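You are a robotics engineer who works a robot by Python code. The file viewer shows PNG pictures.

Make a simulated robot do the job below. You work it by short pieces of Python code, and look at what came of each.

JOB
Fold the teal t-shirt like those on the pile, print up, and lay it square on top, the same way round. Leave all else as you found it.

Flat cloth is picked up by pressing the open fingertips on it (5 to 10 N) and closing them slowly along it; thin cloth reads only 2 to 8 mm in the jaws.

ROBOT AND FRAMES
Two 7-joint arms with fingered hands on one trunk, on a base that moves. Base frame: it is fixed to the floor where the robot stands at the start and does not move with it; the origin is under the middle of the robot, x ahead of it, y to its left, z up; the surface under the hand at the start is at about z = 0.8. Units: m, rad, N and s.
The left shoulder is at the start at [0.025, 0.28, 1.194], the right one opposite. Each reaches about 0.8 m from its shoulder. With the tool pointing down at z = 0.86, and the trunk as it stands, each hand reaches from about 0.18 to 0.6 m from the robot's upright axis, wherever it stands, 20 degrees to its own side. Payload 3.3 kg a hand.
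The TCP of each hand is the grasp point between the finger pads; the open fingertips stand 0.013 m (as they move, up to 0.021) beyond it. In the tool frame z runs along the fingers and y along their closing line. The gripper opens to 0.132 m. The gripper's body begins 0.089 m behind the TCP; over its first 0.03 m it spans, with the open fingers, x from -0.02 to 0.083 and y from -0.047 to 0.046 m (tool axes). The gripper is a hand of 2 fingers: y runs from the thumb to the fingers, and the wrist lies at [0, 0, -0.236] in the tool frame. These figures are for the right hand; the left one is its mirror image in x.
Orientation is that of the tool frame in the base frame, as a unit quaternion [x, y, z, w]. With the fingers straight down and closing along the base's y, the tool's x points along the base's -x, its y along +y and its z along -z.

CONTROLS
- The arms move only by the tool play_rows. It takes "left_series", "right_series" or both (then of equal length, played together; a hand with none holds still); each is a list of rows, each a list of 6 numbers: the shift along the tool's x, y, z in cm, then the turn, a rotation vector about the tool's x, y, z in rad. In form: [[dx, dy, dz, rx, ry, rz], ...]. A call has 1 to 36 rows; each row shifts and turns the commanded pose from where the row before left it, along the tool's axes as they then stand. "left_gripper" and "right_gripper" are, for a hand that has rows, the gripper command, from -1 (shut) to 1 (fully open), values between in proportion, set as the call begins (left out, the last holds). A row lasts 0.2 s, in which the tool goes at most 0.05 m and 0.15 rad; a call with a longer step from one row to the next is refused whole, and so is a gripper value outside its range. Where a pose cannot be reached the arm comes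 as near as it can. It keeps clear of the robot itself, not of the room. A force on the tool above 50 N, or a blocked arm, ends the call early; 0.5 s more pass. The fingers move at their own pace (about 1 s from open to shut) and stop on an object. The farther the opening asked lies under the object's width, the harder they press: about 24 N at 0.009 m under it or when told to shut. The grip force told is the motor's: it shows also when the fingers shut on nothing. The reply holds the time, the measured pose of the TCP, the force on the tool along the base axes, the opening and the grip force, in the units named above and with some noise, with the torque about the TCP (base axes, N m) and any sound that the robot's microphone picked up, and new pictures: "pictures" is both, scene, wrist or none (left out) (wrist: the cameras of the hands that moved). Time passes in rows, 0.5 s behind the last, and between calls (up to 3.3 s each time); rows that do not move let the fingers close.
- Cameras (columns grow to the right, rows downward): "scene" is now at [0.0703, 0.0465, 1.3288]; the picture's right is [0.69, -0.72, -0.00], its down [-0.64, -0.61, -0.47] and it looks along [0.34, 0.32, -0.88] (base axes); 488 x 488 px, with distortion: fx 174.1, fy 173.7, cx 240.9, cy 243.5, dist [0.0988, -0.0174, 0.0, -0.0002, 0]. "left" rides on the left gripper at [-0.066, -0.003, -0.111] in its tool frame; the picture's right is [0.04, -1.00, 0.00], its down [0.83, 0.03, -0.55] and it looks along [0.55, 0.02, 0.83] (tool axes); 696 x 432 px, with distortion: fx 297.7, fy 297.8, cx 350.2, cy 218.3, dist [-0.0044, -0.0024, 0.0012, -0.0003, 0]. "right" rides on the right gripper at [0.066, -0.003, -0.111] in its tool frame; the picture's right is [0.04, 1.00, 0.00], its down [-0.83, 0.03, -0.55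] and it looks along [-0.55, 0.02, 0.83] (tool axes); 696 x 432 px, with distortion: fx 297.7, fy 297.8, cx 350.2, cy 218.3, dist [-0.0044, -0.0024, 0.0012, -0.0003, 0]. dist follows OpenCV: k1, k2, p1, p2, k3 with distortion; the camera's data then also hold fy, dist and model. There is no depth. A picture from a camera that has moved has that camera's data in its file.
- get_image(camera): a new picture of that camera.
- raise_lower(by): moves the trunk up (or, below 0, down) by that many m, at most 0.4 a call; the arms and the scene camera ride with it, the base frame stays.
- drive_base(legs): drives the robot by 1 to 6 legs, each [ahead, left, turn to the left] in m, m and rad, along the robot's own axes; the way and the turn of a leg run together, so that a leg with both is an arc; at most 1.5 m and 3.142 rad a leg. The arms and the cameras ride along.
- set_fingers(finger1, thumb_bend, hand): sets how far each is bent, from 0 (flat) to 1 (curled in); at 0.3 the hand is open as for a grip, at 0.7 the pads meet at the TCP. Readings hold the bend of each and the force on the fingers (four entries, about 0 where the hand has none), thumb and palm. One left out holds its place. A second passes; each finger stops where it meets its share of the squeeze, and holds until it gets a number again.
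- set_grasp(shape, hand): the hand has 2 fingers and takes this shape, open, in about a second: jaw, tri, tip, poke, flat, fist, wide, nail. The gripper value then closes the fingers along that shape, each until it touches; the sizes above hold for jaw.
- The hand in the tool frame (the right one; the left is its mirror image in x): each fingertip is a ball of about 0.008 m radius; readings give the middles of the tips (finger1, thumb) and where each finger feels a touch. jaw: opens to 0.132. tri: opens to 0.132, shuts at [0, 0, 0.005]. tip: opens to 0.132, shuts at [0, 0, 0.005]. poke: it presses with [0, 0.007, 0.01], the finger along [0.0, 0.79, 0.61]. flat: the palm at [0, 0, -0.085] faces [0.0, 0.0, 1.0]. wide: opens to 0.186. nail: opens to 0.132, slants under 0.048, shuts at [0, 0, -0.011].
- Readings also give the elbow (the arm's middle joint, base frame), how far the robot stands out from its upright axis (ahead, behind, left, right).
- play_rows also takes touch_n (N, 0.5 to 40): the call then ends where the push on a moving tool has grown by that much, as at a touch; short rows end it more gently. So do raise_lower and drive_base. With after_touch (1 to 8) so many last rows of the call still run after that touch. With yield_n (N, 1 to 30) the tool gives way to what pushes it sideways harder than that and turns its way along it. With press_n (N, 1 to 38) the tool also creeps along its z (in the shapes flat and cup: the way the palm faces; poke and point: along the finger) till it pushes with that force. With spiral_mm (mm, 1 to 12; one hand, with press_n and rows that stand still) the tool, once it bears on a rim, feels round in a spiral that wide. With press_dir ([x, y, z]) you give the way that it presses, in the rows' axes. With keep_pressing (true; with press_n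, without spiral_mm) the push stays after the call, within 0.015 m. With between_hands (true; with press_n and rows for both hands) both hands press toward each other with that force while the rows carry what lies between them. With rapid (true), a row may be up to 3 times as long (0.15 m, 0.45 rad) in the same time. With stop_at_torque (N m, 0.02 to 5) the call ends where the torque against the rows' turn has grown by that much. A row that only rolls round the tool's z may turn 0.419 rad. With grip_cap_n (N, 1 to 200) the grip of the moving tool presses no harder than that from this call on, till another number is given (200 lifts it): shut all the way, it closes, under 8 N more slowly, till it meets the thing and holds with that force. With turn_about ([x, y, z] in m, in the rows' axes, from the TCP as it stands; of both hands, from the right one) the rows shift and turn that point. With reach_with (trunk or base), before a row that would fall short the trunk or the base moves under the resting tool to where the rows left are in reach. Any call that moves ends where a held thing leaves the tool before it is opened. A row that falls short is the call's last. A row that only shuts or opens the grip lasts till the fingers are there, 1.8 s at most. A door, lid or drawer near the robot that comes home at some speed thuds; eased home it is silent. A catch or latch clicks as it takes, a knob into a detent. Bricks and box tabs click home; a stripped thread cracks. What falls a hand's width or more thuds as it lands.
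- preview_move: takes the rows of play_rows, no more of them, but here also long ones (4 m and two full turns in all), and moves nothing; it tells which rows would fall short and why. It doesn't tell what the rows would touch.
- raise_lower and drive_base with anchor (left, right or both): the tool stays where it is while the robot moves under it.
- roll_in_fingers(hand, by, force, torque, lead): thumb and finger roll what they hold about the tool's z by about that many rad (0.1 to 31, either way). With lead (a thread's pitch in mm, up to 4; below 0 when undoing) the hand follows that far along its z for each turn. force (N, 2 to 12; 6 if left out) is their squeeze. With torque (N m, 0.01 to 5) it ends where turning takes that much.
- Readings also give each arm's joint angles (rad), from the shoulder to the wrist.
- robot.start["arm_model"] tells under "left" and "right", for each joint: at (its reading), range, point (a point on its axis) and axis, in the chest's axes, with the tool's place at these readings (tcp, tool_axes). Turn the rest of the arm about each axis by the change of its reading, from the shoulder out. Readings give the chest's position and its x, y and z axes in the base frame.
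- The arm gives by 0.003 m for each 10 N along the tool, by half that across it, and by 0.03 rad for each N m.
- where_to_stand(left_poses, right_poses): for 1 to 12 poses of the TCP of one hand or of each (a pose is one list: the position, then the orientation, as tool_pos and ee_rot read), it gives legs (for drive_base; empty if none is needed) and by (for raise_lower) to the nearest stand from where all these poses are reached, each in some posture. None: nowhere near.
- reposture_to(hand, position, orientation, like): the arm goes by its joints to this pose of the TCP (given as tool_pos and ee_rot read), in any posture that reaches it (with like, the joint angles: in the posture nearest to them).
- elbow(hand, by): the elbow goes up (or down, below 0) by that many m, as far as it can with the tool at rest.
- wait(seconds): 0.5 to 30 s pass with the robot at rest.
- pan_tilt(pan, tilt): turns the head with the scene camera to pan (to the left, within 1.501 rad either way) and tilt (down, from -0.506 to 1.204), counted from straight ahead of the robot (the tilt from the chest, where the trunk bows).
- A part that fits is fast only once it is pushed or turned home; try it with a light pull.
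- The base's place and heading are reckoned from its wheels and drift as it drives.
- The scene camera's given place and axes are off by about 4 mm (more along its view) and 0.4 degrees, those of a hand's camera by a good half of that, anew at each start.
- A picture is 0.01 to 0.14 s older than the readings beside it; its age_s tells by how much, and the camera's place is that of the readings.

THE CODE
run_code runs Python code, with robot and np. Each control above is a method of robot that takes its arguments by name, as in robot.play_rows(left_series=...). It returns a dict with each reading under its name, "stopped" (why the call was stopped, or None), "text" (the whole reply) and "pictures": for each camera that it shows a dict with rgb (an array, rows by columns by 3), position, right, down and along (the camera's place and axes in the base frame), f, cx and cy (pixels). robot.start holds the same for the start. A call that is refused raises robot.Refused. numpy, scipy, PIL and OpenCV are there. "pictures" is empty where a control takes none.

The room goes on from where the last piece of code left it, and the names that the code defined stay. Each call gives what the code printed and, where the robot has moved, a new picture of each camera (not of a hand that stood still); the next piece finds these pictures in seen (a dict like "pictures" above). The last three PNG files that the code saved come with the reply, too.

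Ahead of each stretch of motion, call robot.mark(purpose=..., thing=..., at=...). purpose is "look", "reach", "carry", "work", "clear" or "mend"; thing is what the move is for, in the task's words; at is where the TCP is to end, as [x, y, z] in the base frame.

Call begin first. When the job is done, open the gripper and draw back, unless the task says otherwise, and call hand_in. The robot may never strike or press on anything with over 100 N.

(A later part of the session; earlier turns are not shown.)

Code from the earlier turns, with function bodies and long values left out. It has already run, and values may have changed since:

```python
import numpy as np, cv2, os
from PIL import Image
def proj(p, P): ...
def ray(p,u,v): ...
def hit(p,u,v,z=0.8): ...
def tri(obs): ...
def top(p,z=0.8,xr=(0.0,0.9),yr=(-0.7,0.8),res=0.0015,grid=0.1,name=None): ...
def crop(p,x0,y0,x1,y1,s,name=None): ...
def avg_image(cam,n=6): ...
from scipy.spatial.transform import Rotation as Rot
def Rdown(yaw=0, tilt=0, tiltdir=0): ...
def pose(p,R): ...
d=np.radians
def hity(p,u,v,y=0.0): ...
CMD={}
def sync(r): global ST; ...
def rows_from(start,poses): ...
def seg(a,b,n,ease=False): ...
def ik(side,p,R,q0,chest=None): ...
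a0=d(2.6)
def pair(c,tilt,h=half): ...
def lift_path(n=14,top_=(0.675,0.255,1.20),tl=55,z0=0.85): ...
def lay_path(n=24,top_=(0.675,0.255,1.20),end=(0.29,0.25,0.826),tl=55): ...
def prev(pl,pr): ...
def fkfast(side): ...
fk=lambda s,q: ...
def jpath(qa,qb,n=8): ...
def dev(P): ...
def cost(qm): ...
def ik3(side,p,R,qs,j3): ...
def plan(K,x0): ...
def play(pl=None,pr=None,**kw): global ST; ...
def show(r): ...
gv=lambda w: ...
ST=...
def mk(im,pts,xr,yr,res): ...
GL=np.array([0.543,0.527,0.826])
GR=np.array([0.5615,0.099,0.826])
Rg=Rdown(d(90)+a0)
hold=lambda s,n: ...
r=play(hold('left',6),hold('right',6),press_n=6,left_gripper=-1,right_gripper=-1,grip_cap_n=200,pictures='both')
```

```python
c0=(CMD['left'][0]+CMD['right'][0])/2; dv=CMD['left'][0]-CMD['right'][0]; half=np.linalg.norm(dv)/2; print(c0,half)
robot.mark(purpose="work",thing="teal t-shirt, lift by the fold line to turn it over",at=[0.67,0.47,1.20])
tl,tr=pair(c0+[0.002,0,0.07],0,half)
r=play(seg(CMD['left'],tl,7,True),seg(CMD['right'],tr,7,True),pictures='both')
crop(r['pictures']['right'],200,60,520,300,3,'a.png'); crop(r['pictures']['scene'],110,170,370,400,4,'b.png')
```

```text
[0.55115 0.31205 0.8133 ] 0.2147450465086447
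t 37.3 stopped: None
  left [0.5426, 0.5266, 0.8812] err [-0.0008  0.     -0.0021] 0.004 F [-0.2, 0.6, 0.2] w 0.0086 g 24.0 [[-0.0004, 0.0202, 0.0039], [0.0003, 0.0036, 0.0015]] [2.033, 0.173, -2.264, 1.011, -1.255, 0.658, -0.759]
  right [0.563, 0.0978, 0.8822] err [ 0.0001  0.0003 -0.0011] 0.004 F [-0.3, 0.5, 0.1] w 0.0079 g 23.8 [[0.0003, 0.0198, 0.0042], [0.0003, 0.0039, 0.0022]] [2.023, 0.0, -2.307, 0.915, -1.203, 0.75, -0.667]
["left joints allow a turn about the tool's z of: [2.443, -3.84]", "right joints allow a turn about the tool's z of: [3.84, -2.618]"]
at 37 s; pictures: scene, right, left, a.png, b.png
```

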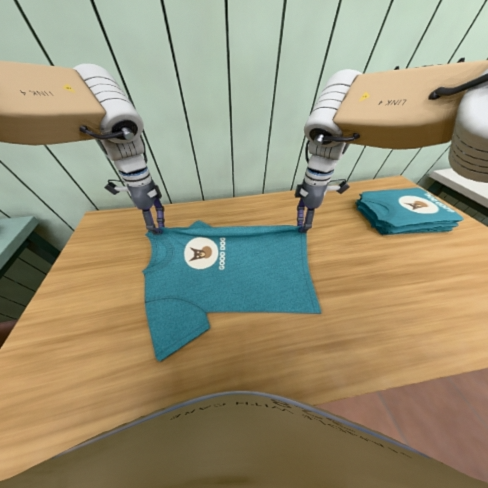

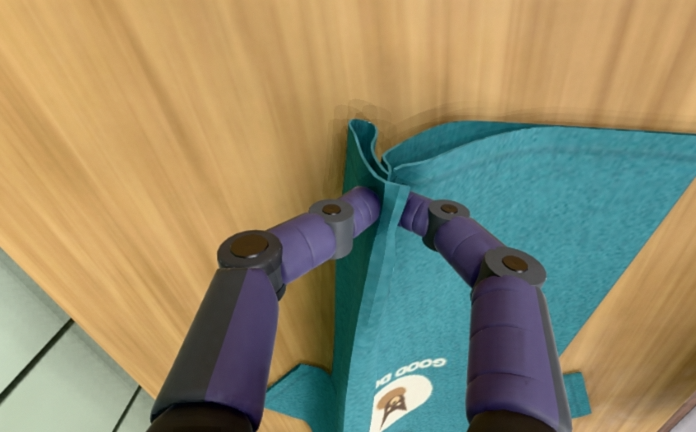

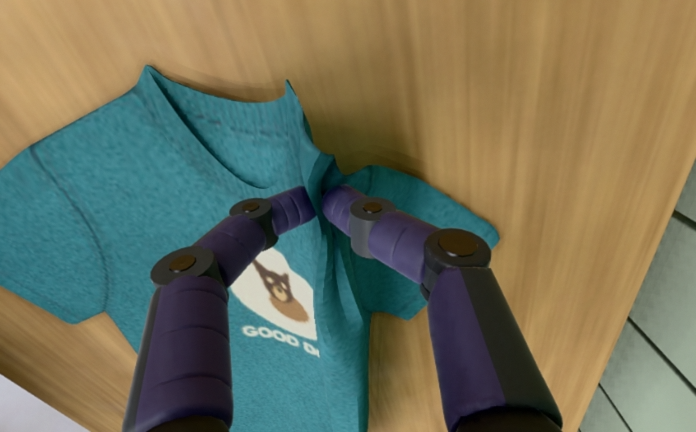

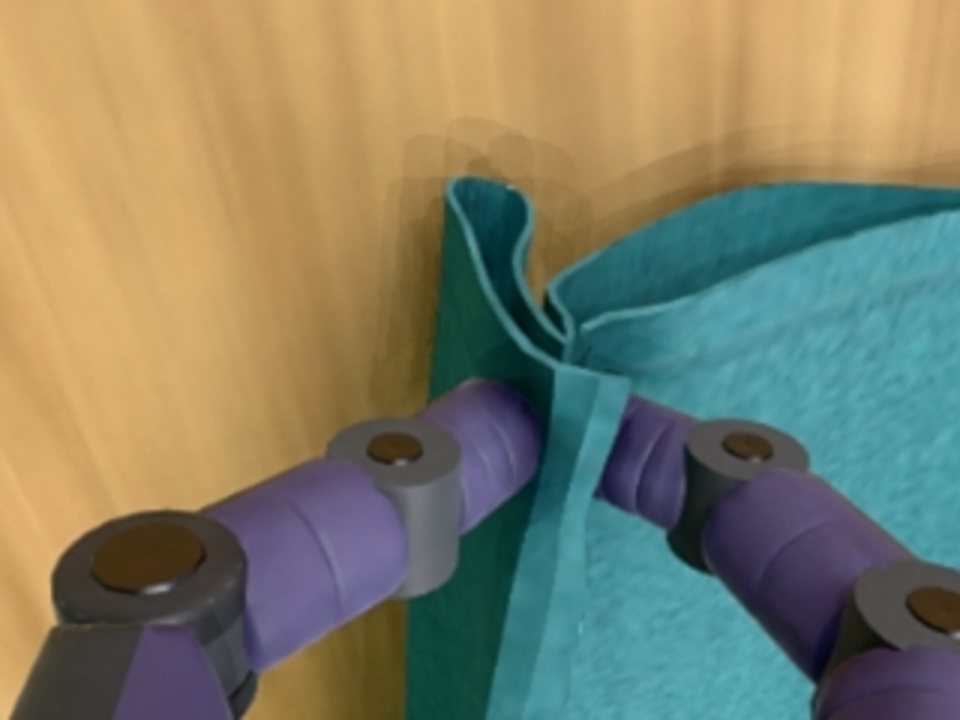

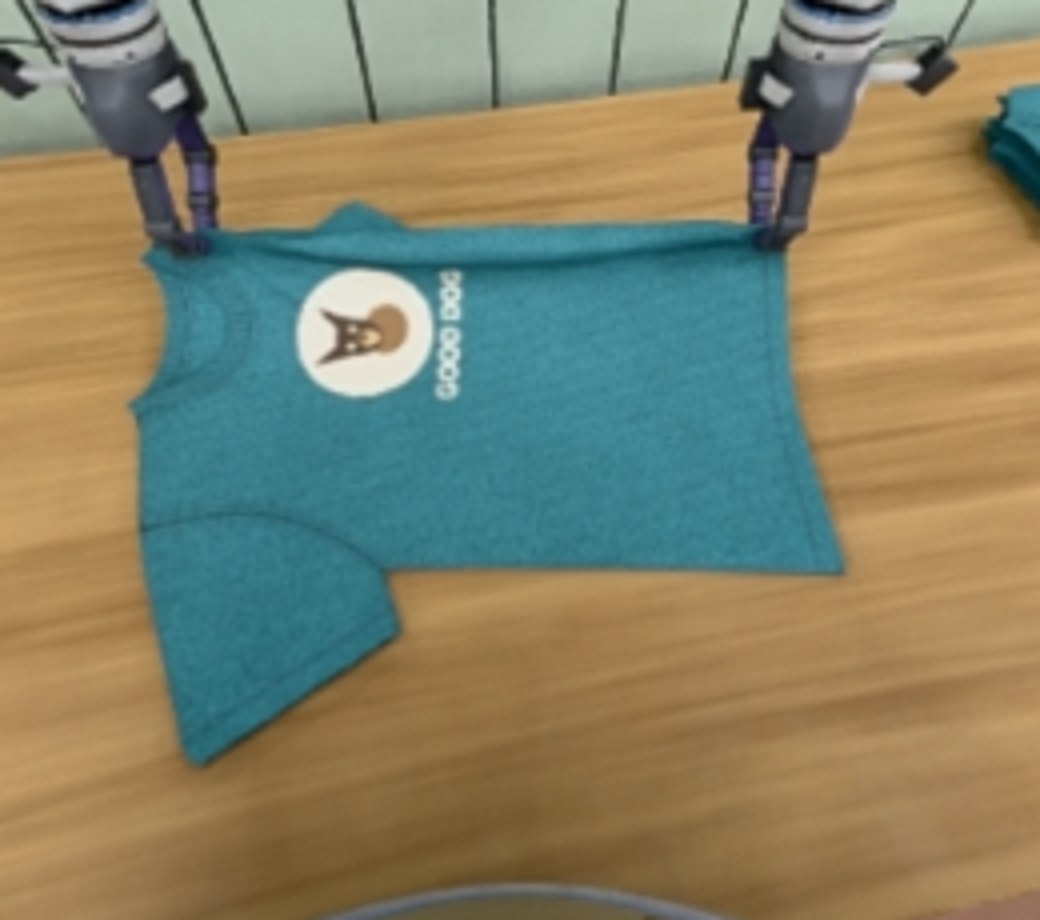

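```python
half=half+0.002
c0=(CMD['left'][0]+CMD['right'][0])/2
TOP=(0.675,0.255,1.195)
pp=lift_path(20,top_=TOP,z0=c0[2])
print(prev([p[0] for p in pp],[p[1] for p in pp]))
r=play([p[0] for p in pp],[p[1] for p in pp],pictures='both')
crop(r['pictures']['scene'],100,40,380,320,4,'b.png')
```

```text
every row is in reach
left fingertips at the last pose, as now bent (base frame): [[0.656, 0.47, 1.175], [0.665, 0.471, 1.19]]
right fingertips at the last pose, as now bent (base frame): [[0.677, 0.04, 1.175], [0.684, 0.04, 1.189]]
t 42.9 stopped: None
  left [0.6634, 0.4705, 1.1939] err [-0.0018  0.0005 -0.0011] 0.008 F [-0.4, -0.3, -0.5] w 0.0074 g 24.1 [[0.0002, 0.0192, 0.0033], [-0.0003, 0.002, 0.0027]] [2.473, 0.209, -2.021, 1.192, -1.087, 0.058, -0.543]
  right [0.6848, 0.039, 1.1945] err [ 0.     -0.001  -0.0005] 0.004 F [0.3, 0.0, 0.3] w 0.0076 g 23.9 [[0.0002, 0.019, 0.0034], [-0.0001, 0.0024, 0.0029]] [2.491, 0.354, -2.07, 1.234, -1.031, 0.084, -0.654]
["left joints allow a turn about the tool's z of: [2.793, -3.84]", "right joints allow a turn about the tool's z of: [4.014, -2.618]"]
at 43 s; pictures: scene, right, left, b.png
```

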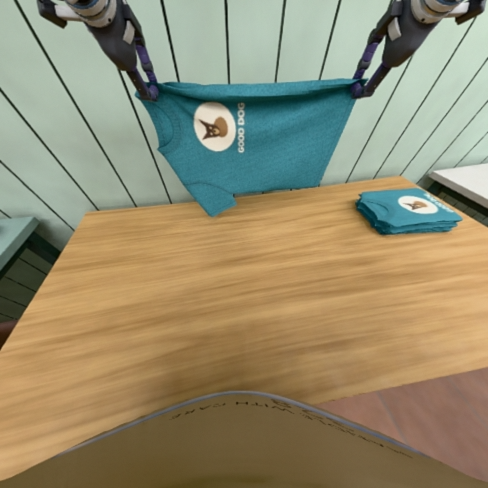

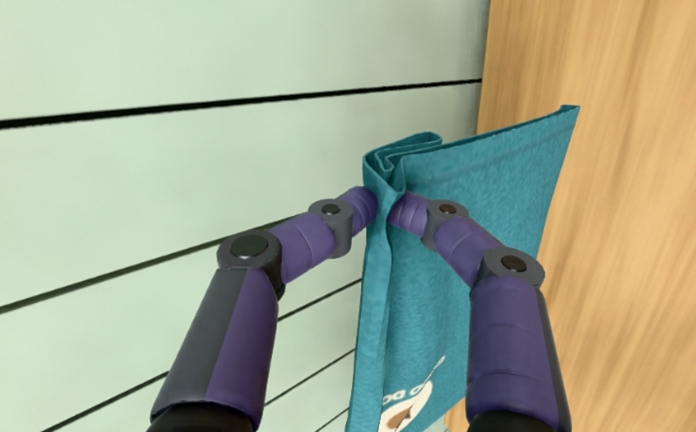

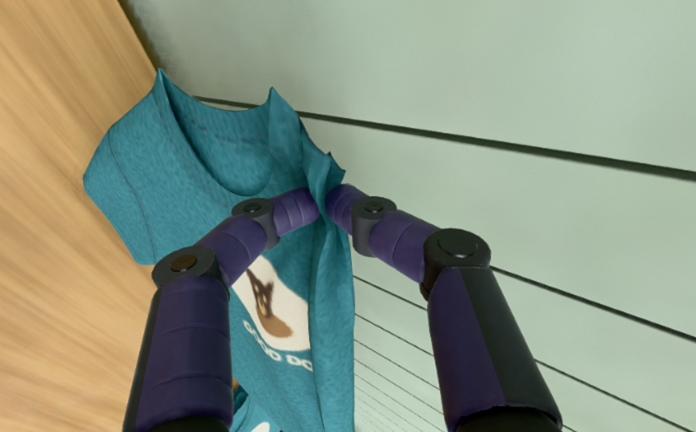

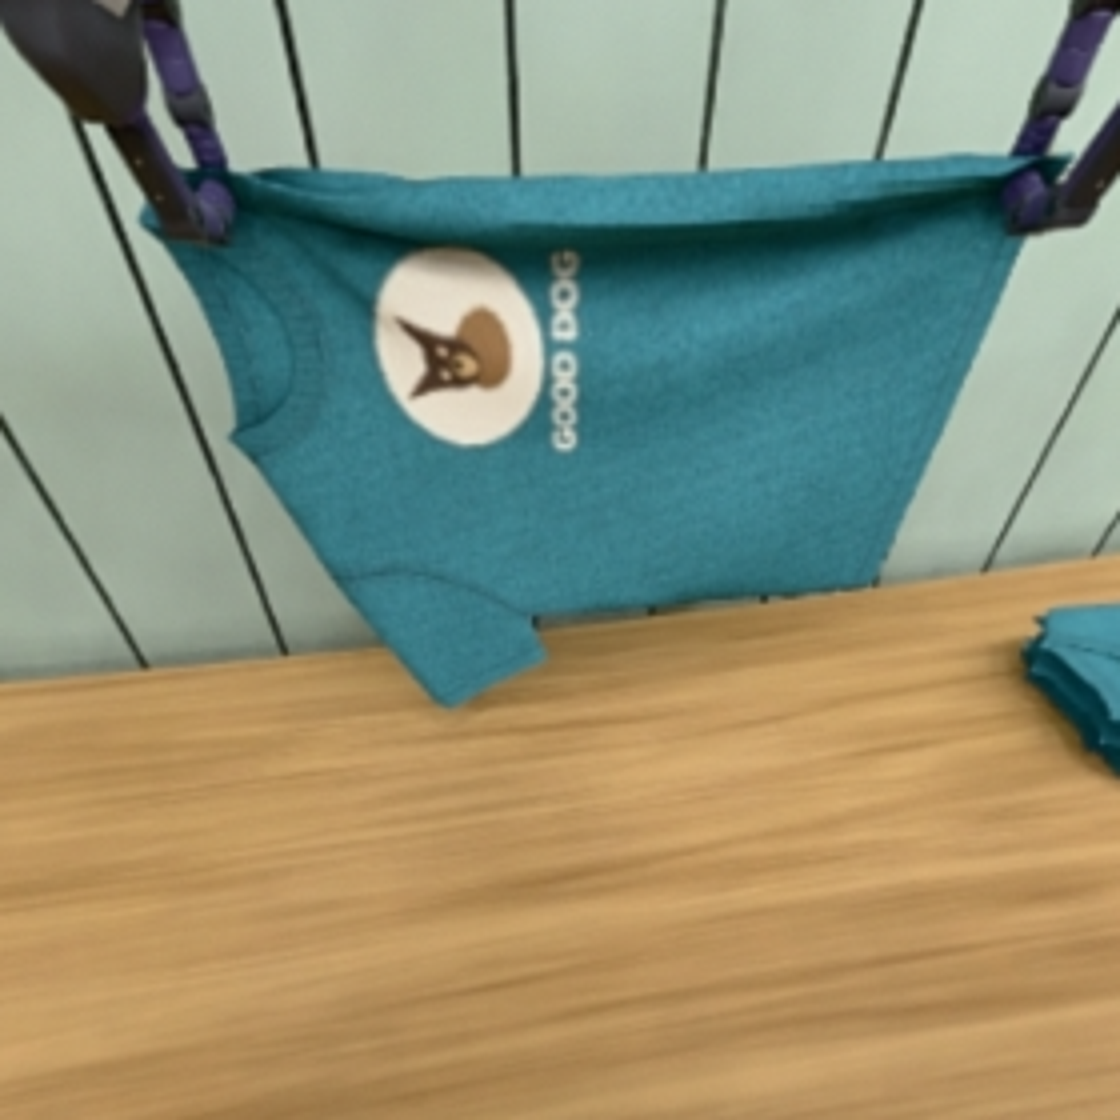

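```python
p=r['pictures']['scene']; dd=ray(p,212,216); print('sleeve tip',p['position']+dd*(0.66-p['position'][0])/dd[0])
END=(0.297,0.25,0.856)
pp=lay_path(28,top_=TOP,end=END)
print(prev([p[0] for p in pp],[p[1] for p in pp]))
robot.mark(purpose="work",thing="teal t-shirt, lay print down with first side folded in",at=[0.29,0.465,0.83])
r=play([p[0] for p in pp],[p[1] for p in pp],pictures='both')
top(r['pictures']['scene'],0.81,(0.15,0.8),(-0.1,0.65),0.0008,0.05,'a.png')
```

```text
sleeve tip [0.66       0.39485168 0.83110361]
every row is in reach
left fingertips at the last pose, as now bent (base frame): [[0.268, 0.466, 0.851], [0.285, 0.466, 0.851]]
right fingertips at the last pose, as now bent (base frame): [[0.288, 0.034, 0.852], [0.304, 0.035, 0.852]]
t 50.3 stopped: None
  left [0.2883, 0.464, 0.8527] err [ 0.0011 -0.001  -0.0033] 0.004 F [-0.4, -0.3, 0.5] w 0.0072 g 24.0 [[0.0004, 0.0196, 0.0042], [-0.0006, 0.0026, 0.0031]] [2.189, 0.428, -1.991, 2.478, -1.073, 0.182, 0.422]
  right [0.3074, 0.037, 0.8536] err [ 0.0006  0.002  -0.0024] 0.006 F [-0.7, 0.1, -0.4] w 0.0075 g 23.5 [[-0.0001, 0.0197, 0.0037], [0.0, 0.0032, 0.0017]] [2.215, 0.59, -2.037, 2.506, -1.121, 0.194, 0.269]
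["left joints allow a turn about the tool's z of: [3.316, -2.443]", "right joints allow a turn about the tool's z of: [2.618, -3.142]"]
at 50 s; pictures: scene, right, left, a.png
```

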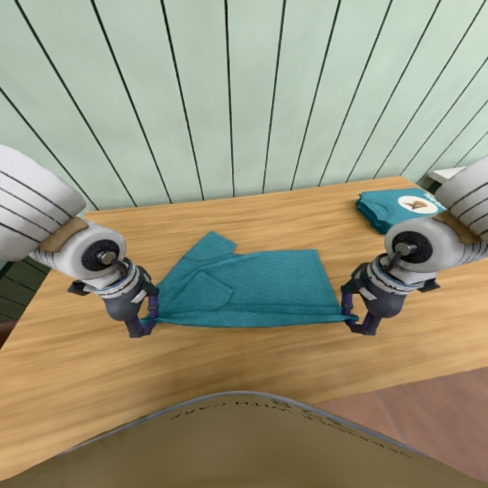

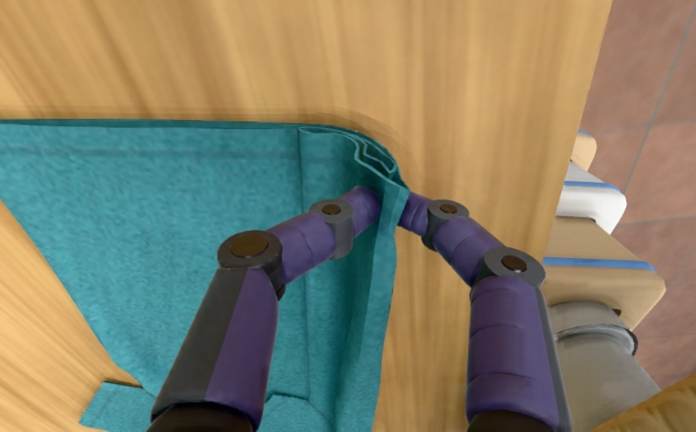

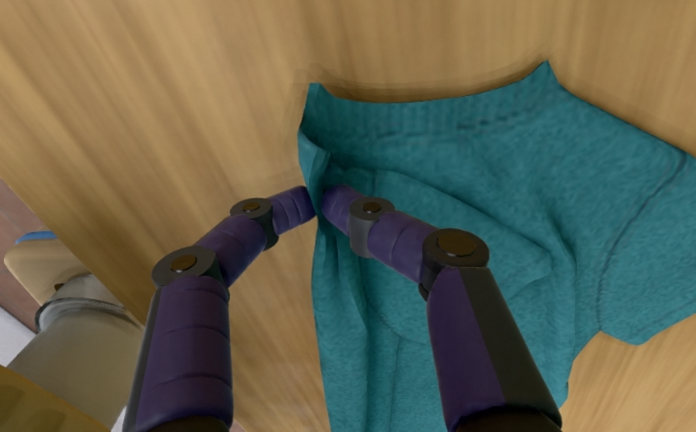

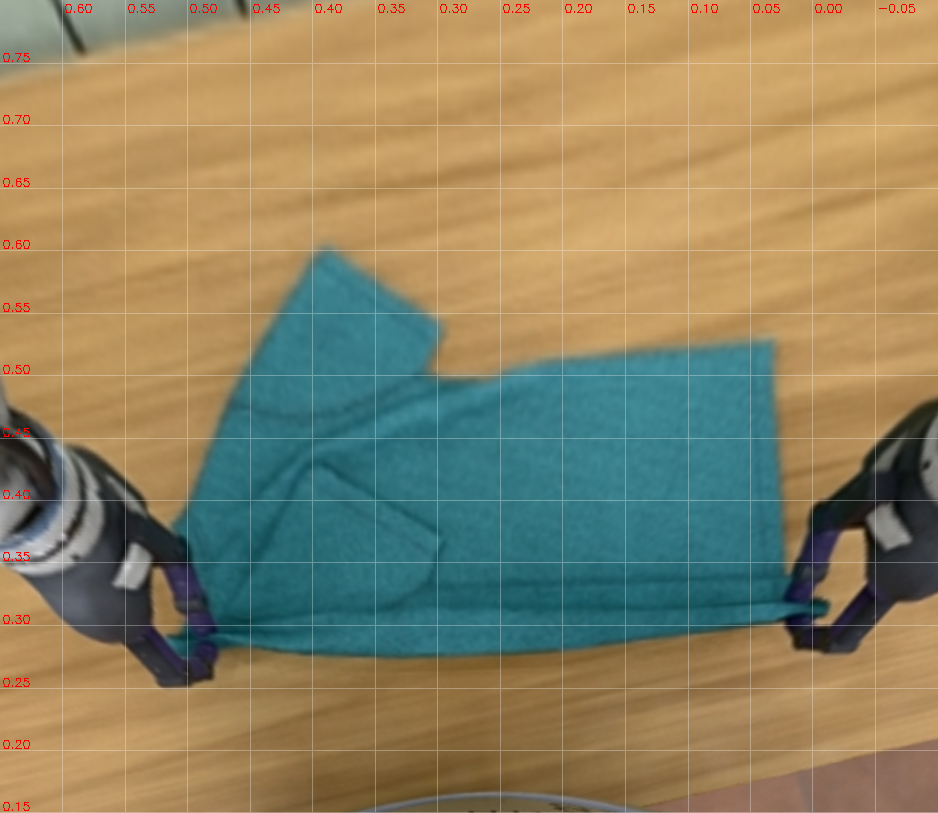

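```python
robot.mark(purpose="work",thing="teal t-shirt, draw the first fold flat",at=[0.23,0.465,0.825])
r=robot.drive_base(legs=[[-0.06,0.0,0.0]]); sync(r); show(r); print(r['robot x, y, heading'])
SC3=avg_image('scene',4)
top(SC3,0.81,(0.1,0.75),(-0.1,0.65),0.0008,0.05,'a.png')
```

```text
t 51.7 stopped: None
  left [0.2259, 0.4636, 0.8536] err [0. 0. 0.] 0.0 F [0.5, -0.2, -0.3] w 0.0072 g 23.6 [[0.0004, 0.0196, 0.0042], [-0.0006, 0.0026, 0.0031]] [2.189, 0.428, -1.99, 2.475, -1.073, 0.187, 0.421]
  right [0.2452, 0.0361, 0.8561] err [0. 0. 0.] 0.0 F [-0.4, -0.3, -0.3] w 0.0075 g 24.1 [[-0.0001, 0.0197, 0.0037], [0.0, 0.0032, 0.0017]] [2.215, 0.59, -2.037, 2.508, -1.121, 0.192, 0.271]
[-0.025, 0.2616, 0.032]
at 52 s; pictures: scene, right, left, a.png
```

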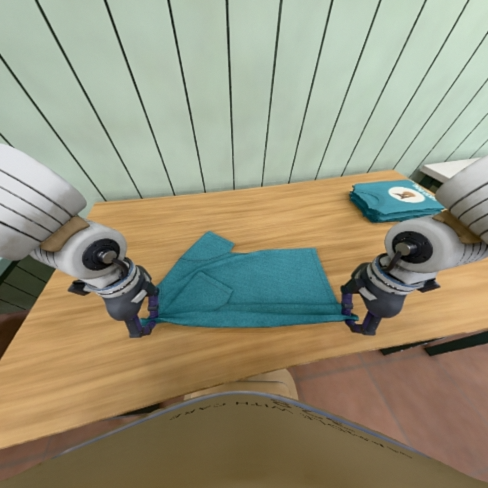

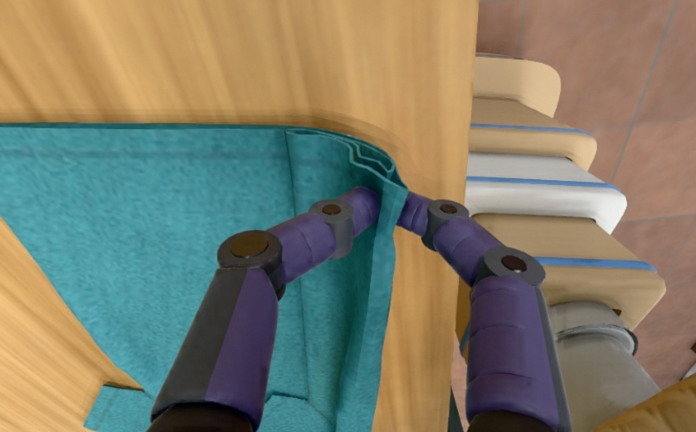

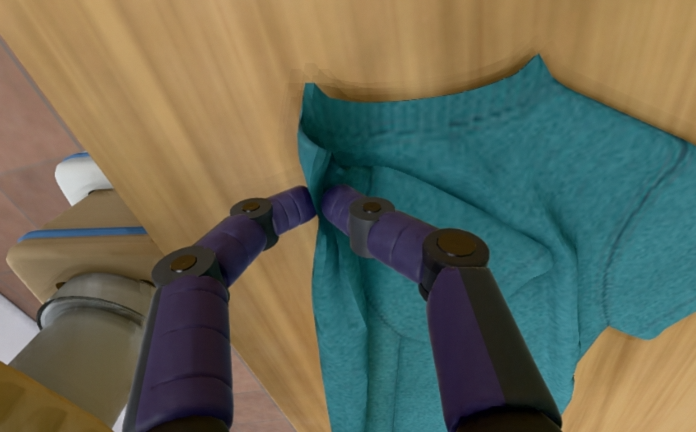

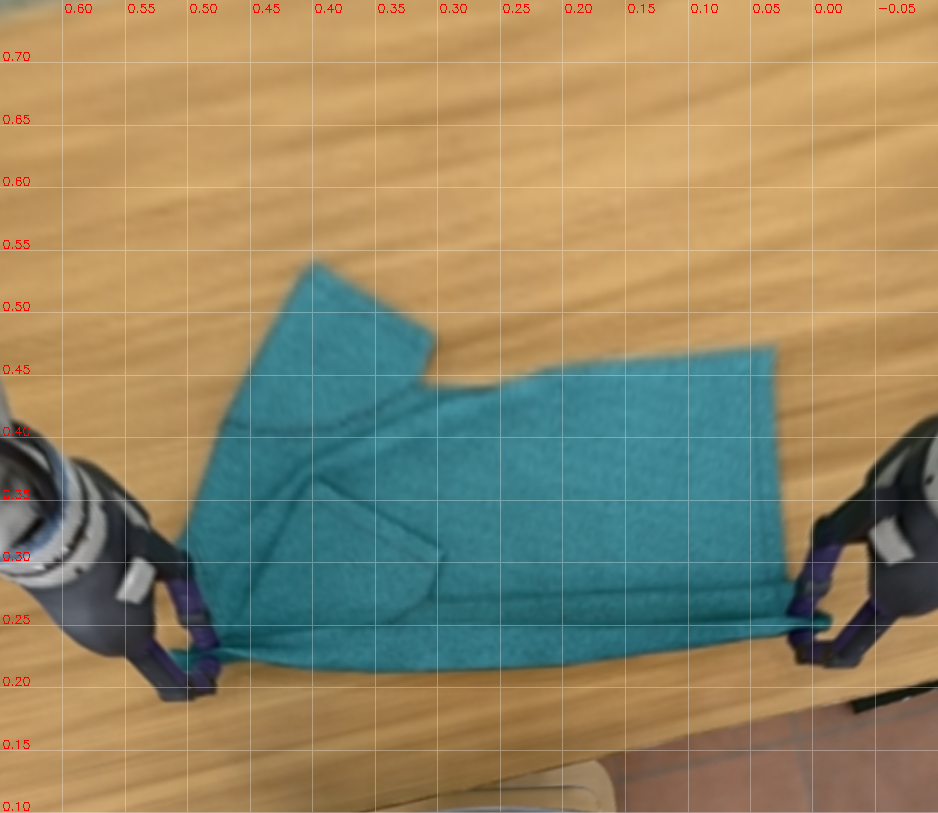

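```python
Rt=Rdown(d(90)+a0,d(-5),a0)
tl=(CMD['left'][0]+[-0.018,0,0],Rt); tr=(CMD['right'][0]+[-0.018,0,0],Rt); tl[0][2]=0.826; tr[0][2]=0.826
pl,pr=seg(CMD['left'],tl,6,True),seg(CMD['right'],tr,6,True)
print(prev(pl,pr))
r=play(pl,pr,pictures='wrist')
crop(r['pictures']['right'],200,60,520,300,3,'a.png')
robot.mark(purpose="clear",thing="teal t-shirt, first fold",at=[0.21,0.465,0.89])
ul=(tl[0]+[0,0,0.065],Rt); ur=(tr[0]+[0,0,0.065],Rt)
pl=[tl,tl]+seg(tl,ul,6,True); pr=[tr,tr]+seg(tr,ur,6,True)
print(prev(pl,pr))
r=play(pl,pr,left_gripper=gv(0.05),right_gripper=gv(0.05))
SC3=avg_image('scene',4)
top(SC3,0.81,(0.1,0.75),(-0.1,0.65),0.0008,0.05,'b.png')
```

```text
every row is in reach
left fingertips at the last pose, as now bent (base frame): [[0.187, 0.462, 0.823], [0.204, 0.463, 0.822]]
right fingertips at the last pose, as now bent (base frame): [[0.207, 0.034, 0.823], [0.223, 0.035, 0.823]]
t 53.7 stopped: None
  left [0.2089, 0.4636, 0.824] err [ 0.001  0.    -0.002] 0.004 F [0.3, -0.7, 0.2] w 0.0072 g 23.9 [[0.0004, 0.0196, 0.0042], [-0.0004, 0.0029, 0.0021]] [2.086, 0.417, -2.032, 2.445, -1.058, 0.157, 0.393]
  right [0.2284, 0.0358, 0.8245] err [ 0.0012 -0.0003 -0.0015] 0.004 F [0.0, 0.0, 0.0] w 0.0075 g 23.7 [[-0.0001, 0.0197, 0.0037], [0.0, 0.0032, 0.0017]] [2.098, 0.567, -2.073, 2.47, -1.101, 0.154, 0.243]
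["left joints allow a turn about the tool's z of: [3.316, -2.618]", "right joints allow a turn about the tool's z of: [2.793, -3.142]"]
every row is in reach
left fingertips at the last pose, as now bent (base frame): [[0.187, 0.462, 0.888], [0.204, 0.463, 0.888]]
right fingertips at the last pose, as now bent (base frame): [[0.207, 0.034, 0.888], [0.223, 0.035, 0.888]]
t 56.3 stopped: None
  left [0.2071, 0.4638, 0.8892] err [-0.0008  0.0002 -0.0018] 0.004 F [0.5, 0.5, 0.2] w 0.0499 g 0.1 [[0.0001, 0.0332, 0.0061], [-0.0002, -0.0344, 0.0047]] [2.271, 0.487, -1.906, 2.471, -1.082, 0.417, 0.419]
  right [0.2291, 0.0342, 0.8897] err [ 0.0019 -0.0019 -0.0013] 0.003 F [0.6, 0.2, -0.2] w 0.051 g 0.1 [[0.0003, 0.0324, 0.006], [-0.0005, -0.034, 0.0041]] [2.306, 0.623, -1.979, 2.491, -1.122, 0.422, 0.26]
["left joints allow a turn about the tool's z of: [3.316, -2.618]", "right joints allow a turn about the tool's z of: [2.618, -3.142]"]
at 56 s; pictures: scene, right, left, a.png, b.png
```

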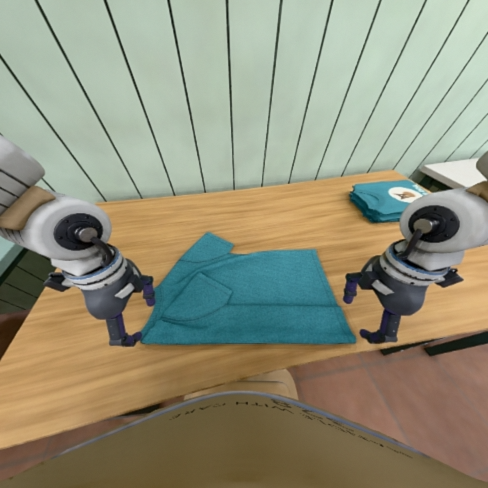

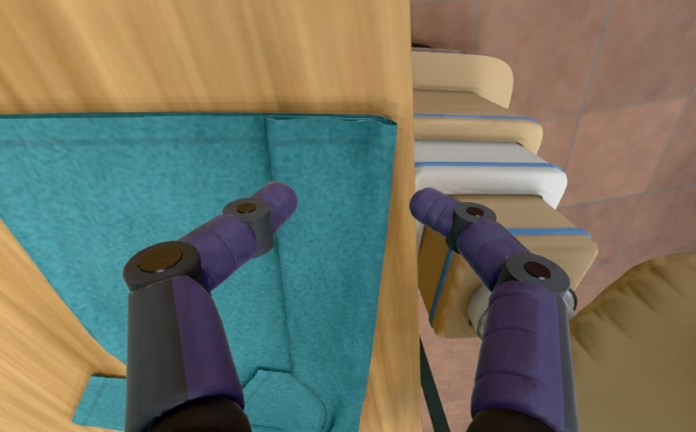

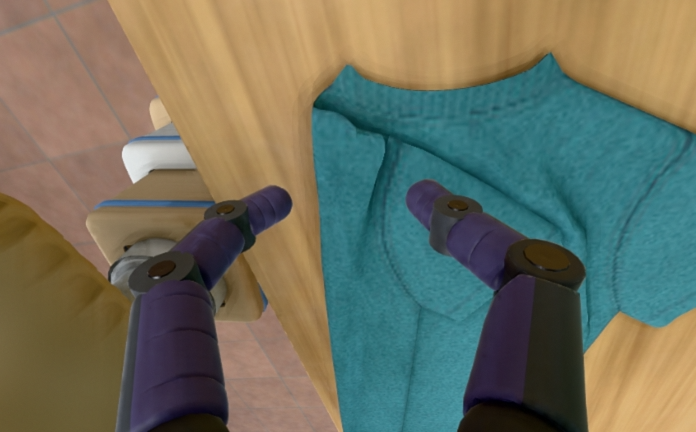

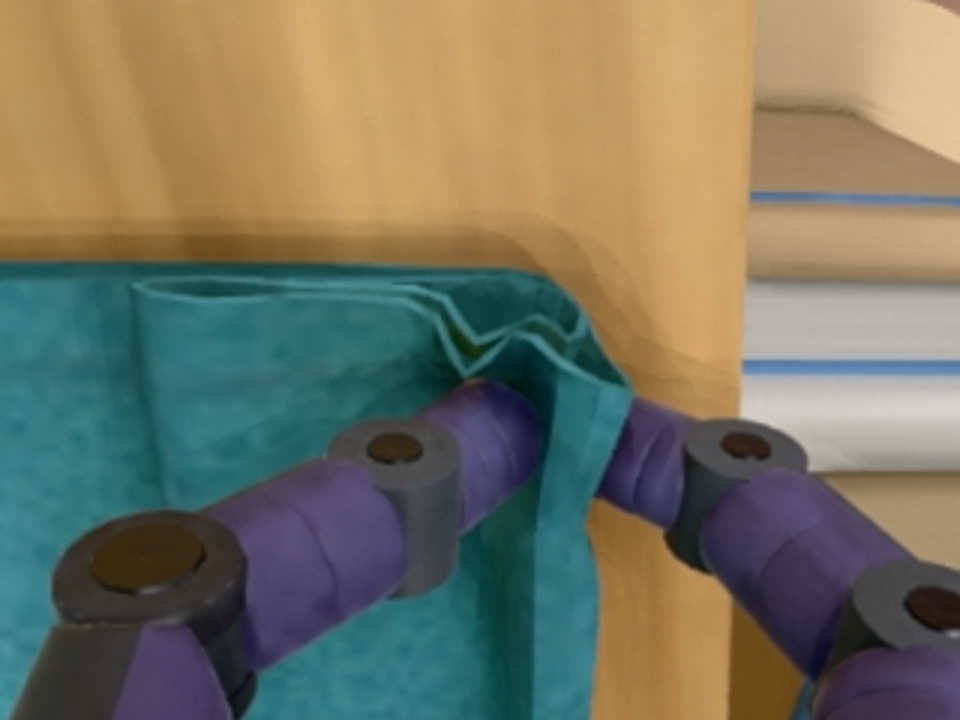

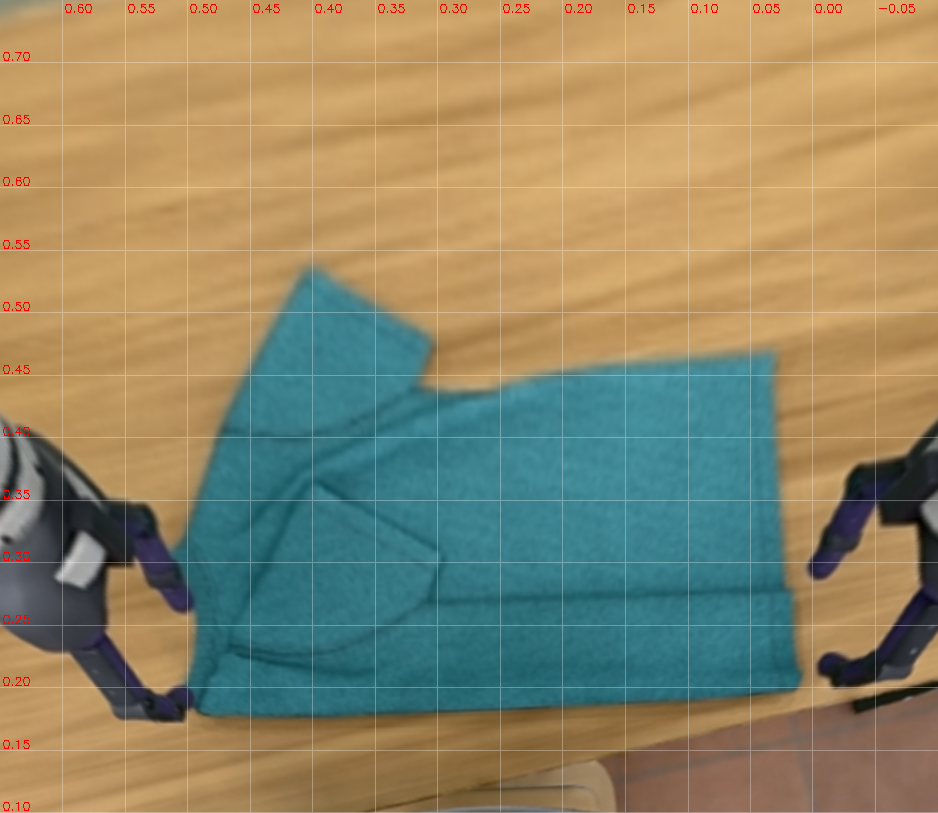

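```python
L3=avg_image('left',4); R3=avg_image('right',4)
top(L3,0.808,(0.13,0.6),(0.0,0.58),0.0006,0.05,'a.png')
top(R3,0.808,(0.13,0.6),(-0.05,0.53),0.0006,0.05,'b.png')
crop(L3,280,30,696,400,3,'c.png')
```

```text
at 56 s; pictures: a.png, b.png, c.png
```

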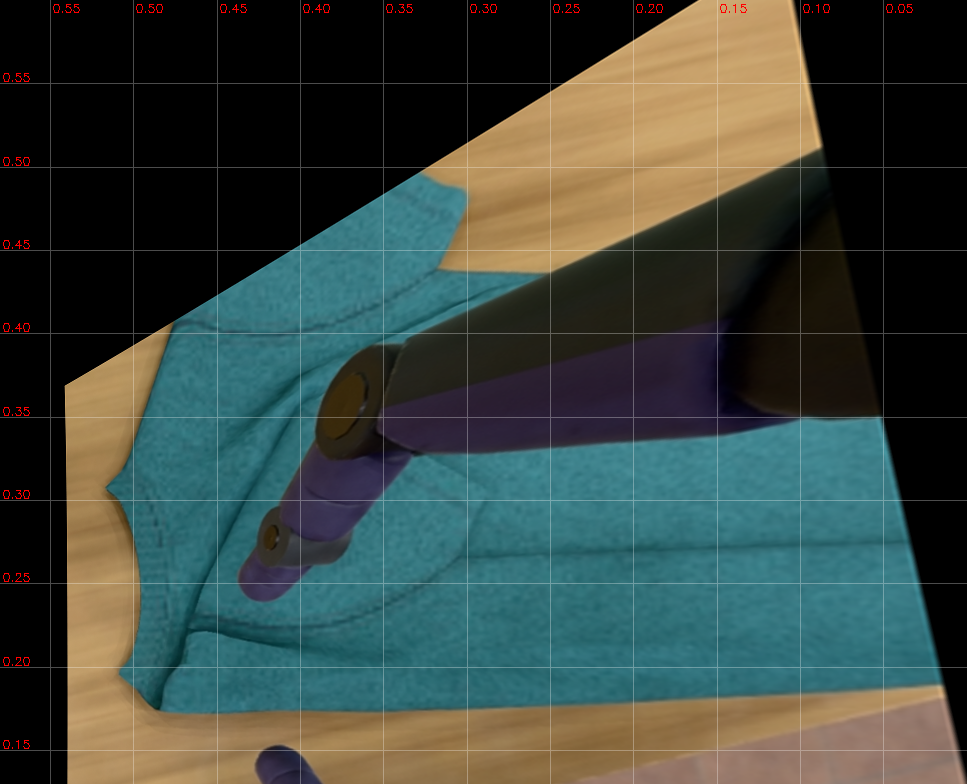

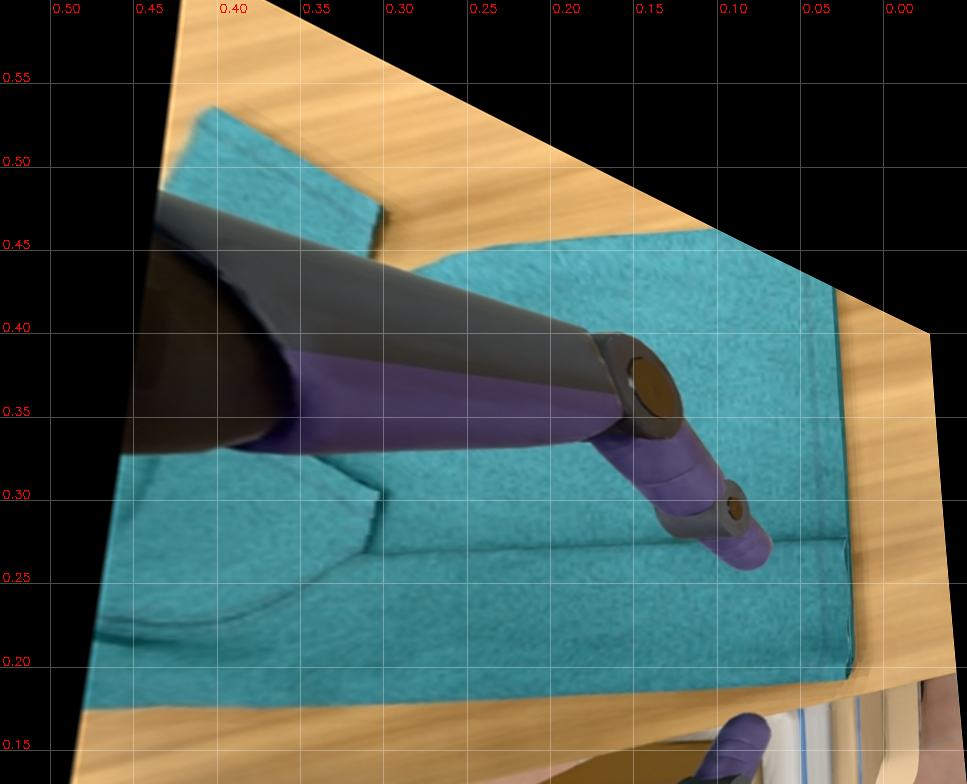

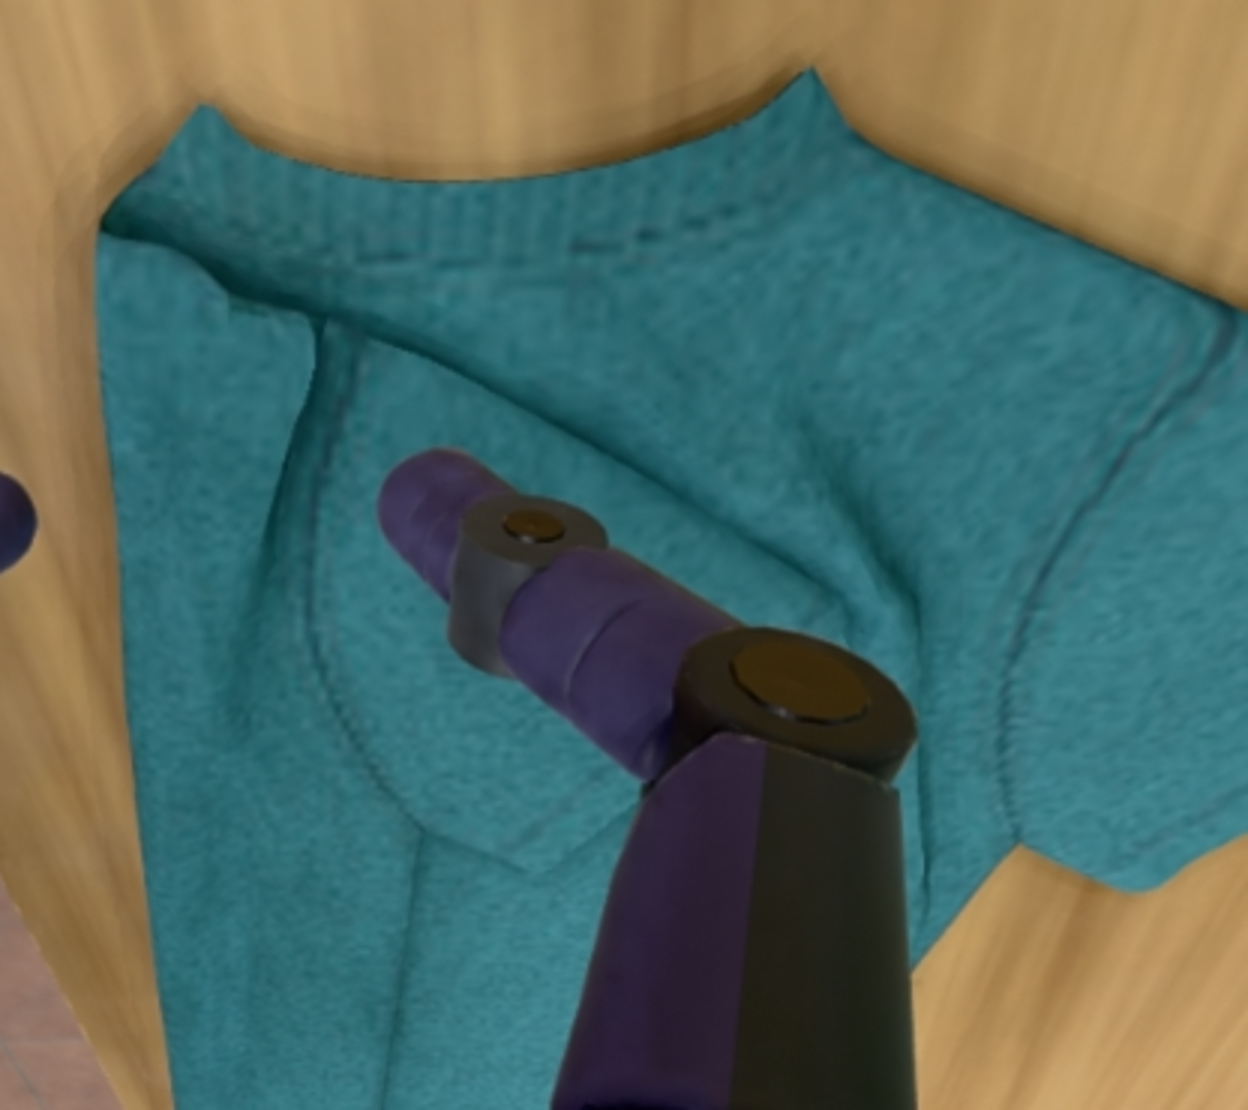

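```python
robot.mark(purpose="reach",thing="teal t-shirt, far sleeve tip and hem corner",at=[0.507,0.400,0.845])
r=robot.drive_base(legs=[[0.036,0.0,0.0]]); sync(r); print(r['stopped'],r['robot x, y, heading'])
a1=d(3.0); Rg=Rdown(d(90)+a1)
tl=(np.array([0.507,0.400,0.845]),Rg); tr=(np.array([0.447,0.055,0.845]),Rg)
pl,pr=seg(CMD['left'],tl,12,True),seg(CMD['right'],tr,12,True)
t=prev(pl,pr); print(t)
if 'every row' in t:
    r=play(pl,pr,left_gripper=gv(0.030),right_gripper=gv(0.028))
    L4=avg_image('left',3); R4=avg_image('right',3)
    def tipsw(s):
        R=Rot.from_quat(ST[s+'_ee_rot']); return [np.array(ST[s+'_tool_pos'])+R.apply(t) for t in ST[s+'_fingertips']]
    def local(p,s,z=0.806,w=0.1,res=0.0003,c=None):
        c=ST[s+'_tool_pos'] if c is None else c; xr=(c[0]-w,c[0]+w); yr=(c[1]-w,c[1]+w)
        return mk(top(p,z,xr,yr,res,0.02),tipsw(s),xr,yr,res)
    Image.fromarray(np.hstack([local(L4,'left')[:666,:666],local(R4,'right')[:666,:666]])).save('a.png')
```

```text
None [0.0137, 0.2615, 0.035]
every row is in reach
left fingertips at the last pose, as now bent (base frame): [[0.476, 0.398, 0.837], [0.543, 0.402, 0.837]]
right fingertips at the last pose, as now bent (base frame): [[0.416, 0.053, 0.839], [0.483, 0.056, 0.84]]
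t 60.8 stopped: None
  left [0.5075, 0.4008, 0.8413] err [ 0.0005  0.0008 -0.0037] 0.008 F [0.1, -0.4, -0.3] w 0.0286 g 0.0 [[0.0, 0.023, 0.0062], [-0.0005, -0.0238, 0.0053]] [1.969, -0.113, -2.318, 0.986, -1.066, 0.703, -0.405]
  right [0.45, 0.053, 0.8433] err [ 0.003  -0.002  -0.0017] 0.006 F [0.0, 0.0, 0.2] w 0.0273 g 0.0 [[-0.0005, 0.0219, 0.0048], [0.0001, -0.0231, 0.005]] [2.075, 0.375, -2.164, 1.663, -1.119, 0.379, -0.337]
["left joints allow a turn about the tool's z of: [2.793, -3.665]", "right joints allow a turn about the tool's z of: [3.491, -2.793]"]
at 61 s; pictures: scene, right, left, a.png
```

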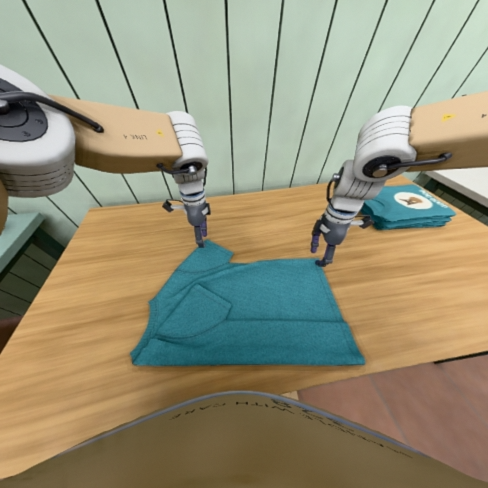

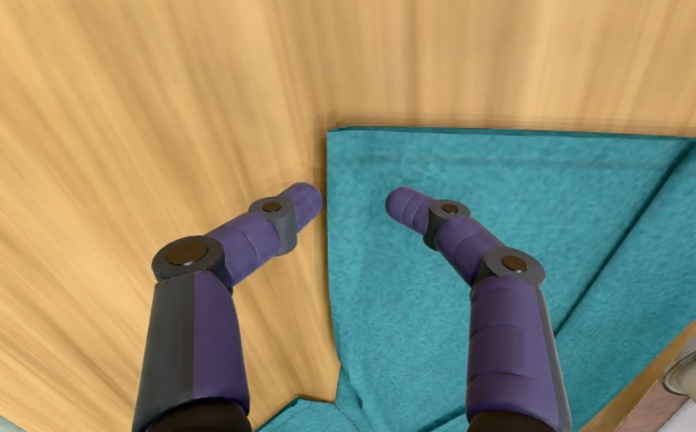

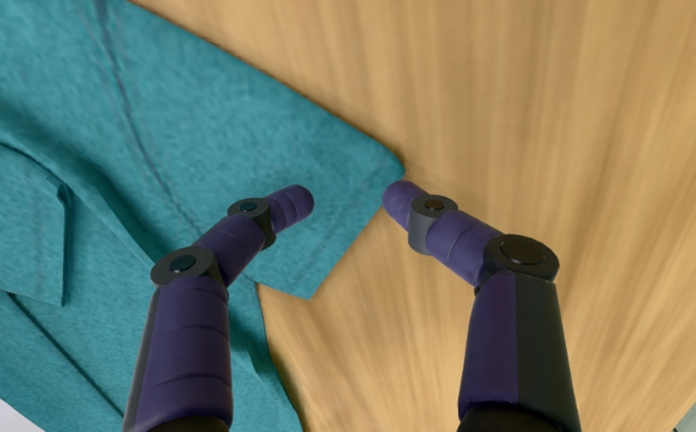

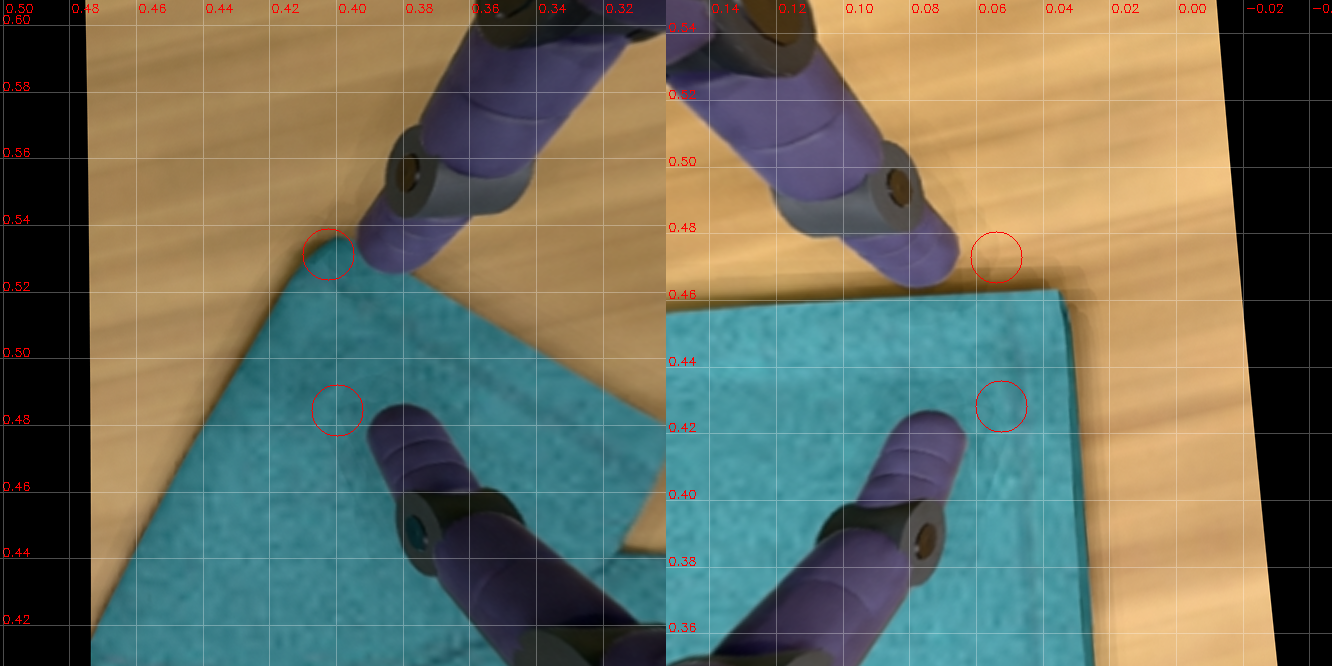

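```python
tl=(np.array([0.505,0.400,0.823]),Rg); tr=(np.array([0.441,0.057,0.823]),Rg)
r=play(seg(CMD['left'],tl,3),seg(CMD['right'],tr,3))
r=play(hold('left',6),hold('right',6),press_n=7)
robot.mark(purpose="work",thing="teal t-shirt, pinch far sleeve and hem corner",at=[0.505,0.400,0.815])
r=play(hold('left',7),hold('right',7),press_n=7,left_gripper=-1,right_gripper=-1,grip_cap_n=7.5,pictures='wrist')
pa=r['pictures']
r=play(hold('left',4),hold('right',4),press_n=6,left_gripper=-1,right_gripper=-1,grip_cap_n=200,pictures='wrist')
pb=r['pictures']
def zoom(ps,name):
    Image.fromarray(np.vstack([np.hstack([np.array(crop(p[s],240,110,460,270,3)) for s in('left','right') if s in p]) for p in ps])).save(name)
zoom([pa,pb],'a.png')
```

```text
t 61.9 stopped: None
  left [0.5057, 0.3995, 0.8196] err [ 0.0007 -0.0005 -0.0034] 0.008 F [1.0, -0.5, 0.5] w 0.0286 g 0.0 [[0.0, 0.023, 0.0062], [-0.0005, -0.0238, 0.0053]] [1.922, -0.106, -2.314, 0.991, -1.042, 0.654, -0.393]
  right [0.4445, 0.0563, 0.8221] err [ 0.0035 -0.0007 -0.0009] 0.009 F [0.9, 0.2, -1.1] w 0.0273 g 0.2 [[-0.0005, 0.0219, 0.0048], [0.0001, -0.0231, 0.005]] [2.026, 0.374, -2.166, 1.681, -1.094, 0.325, -0.312]
["left joints allow a turn about the tool's z of: [2.793, -3.665]", "right joints allow a turn about the tool's z of: [3.316, -2.793]"]
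t 63.5 stopped: None
  left [0.5061, 0.3997, 0.8155] err [0. 0. 0.] 0.0 F [-0.3, 0.1, 6.8] w 0.0305 g 0.0 [[-0.0001, 0.0235, 0.005], [-0.0003, -0.0229, 0.0052]] [1.909, -0.112, -2.32, 0.977, -1.037, 0.653, -0.394]
  right [0.4433, 0.0558, 0.8164] err [0. 0. 0.] 0.0 F [-0.8, -0.6, 7.7] w 0.0287 g 0.2 [[-0.0005, 0.0219, 0.0048], [0.0001, -0.0231, 0.005]] [2.005, 0.37, -2.169, 1.667, -1.086, 0.314, -0.319]
["left joints allow a turn about the tool's z of: [2.793, -3.84]", "right joints allow a turn about the tool's z of: [3.316, -2.793]"]
t 65.4 stopped: None
  left [0.5072, 0.4004, 0.8154] err [0. 0. 0.] 0.0 F [-0.3, -0.2, 4.4] w 0.0057 g 7.5 [[0.0004, 0.015, 0.0037], [0.0006, -0.0031, 0.0038]] [1.909, -0.112, -2.32, 0.979, -1.037, 0.653, -0.393]
  right [0.4453, 0.057, 0.8162] err [0. 0. 0.] 0.0 F [-0.4, -1.1, 6.1] w 0.0 g 7.8 [[-0.0005, 0.0112, 0.0047], [-0.0003, -0.0052, 0.0051]] [2.005, 0.368, -2.169, 1.665, -1.086, 0.314, -0.321]
["left joints allow a turn about the tool's z of: [2.793, -3.84]", "right joints allow a turn about the tool's z of: [3.316, -2.793]"]
t 66.5 stopped: None
  left [0.507, 0.4003, 0.8152] err [0. 0. 0.] 0.0 F [0.0, 0.4, 5.4] w 0.004 g 24.0 [[-0.0003, 0.0141, 0.0039], [0.0002, -0.002, 0.0028]] [1.908, -0.112, -2.32, 0.979, -1.037, 0.651, -0.393]
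  right [0.4455, 0.057, 0.816] err [0. 0. 0.] 0.0 F [0.3, 0.5, 6.6] w 0.0 g 24.1 [[0.0002, 0.0106, 0.0048], [-0.0003, -0.0052, 0.0051]] [2.005, 0.37, -2.169, 1.667, -1.086, 0.311, -0.319]
["left joints allow a turn about the tool's z of: [2.793, -3.84]", "right joints allow a turn about the tool's z of: [3.316, -2.793]"]
at 67 s; pictures: scene, right, left, a.png
```

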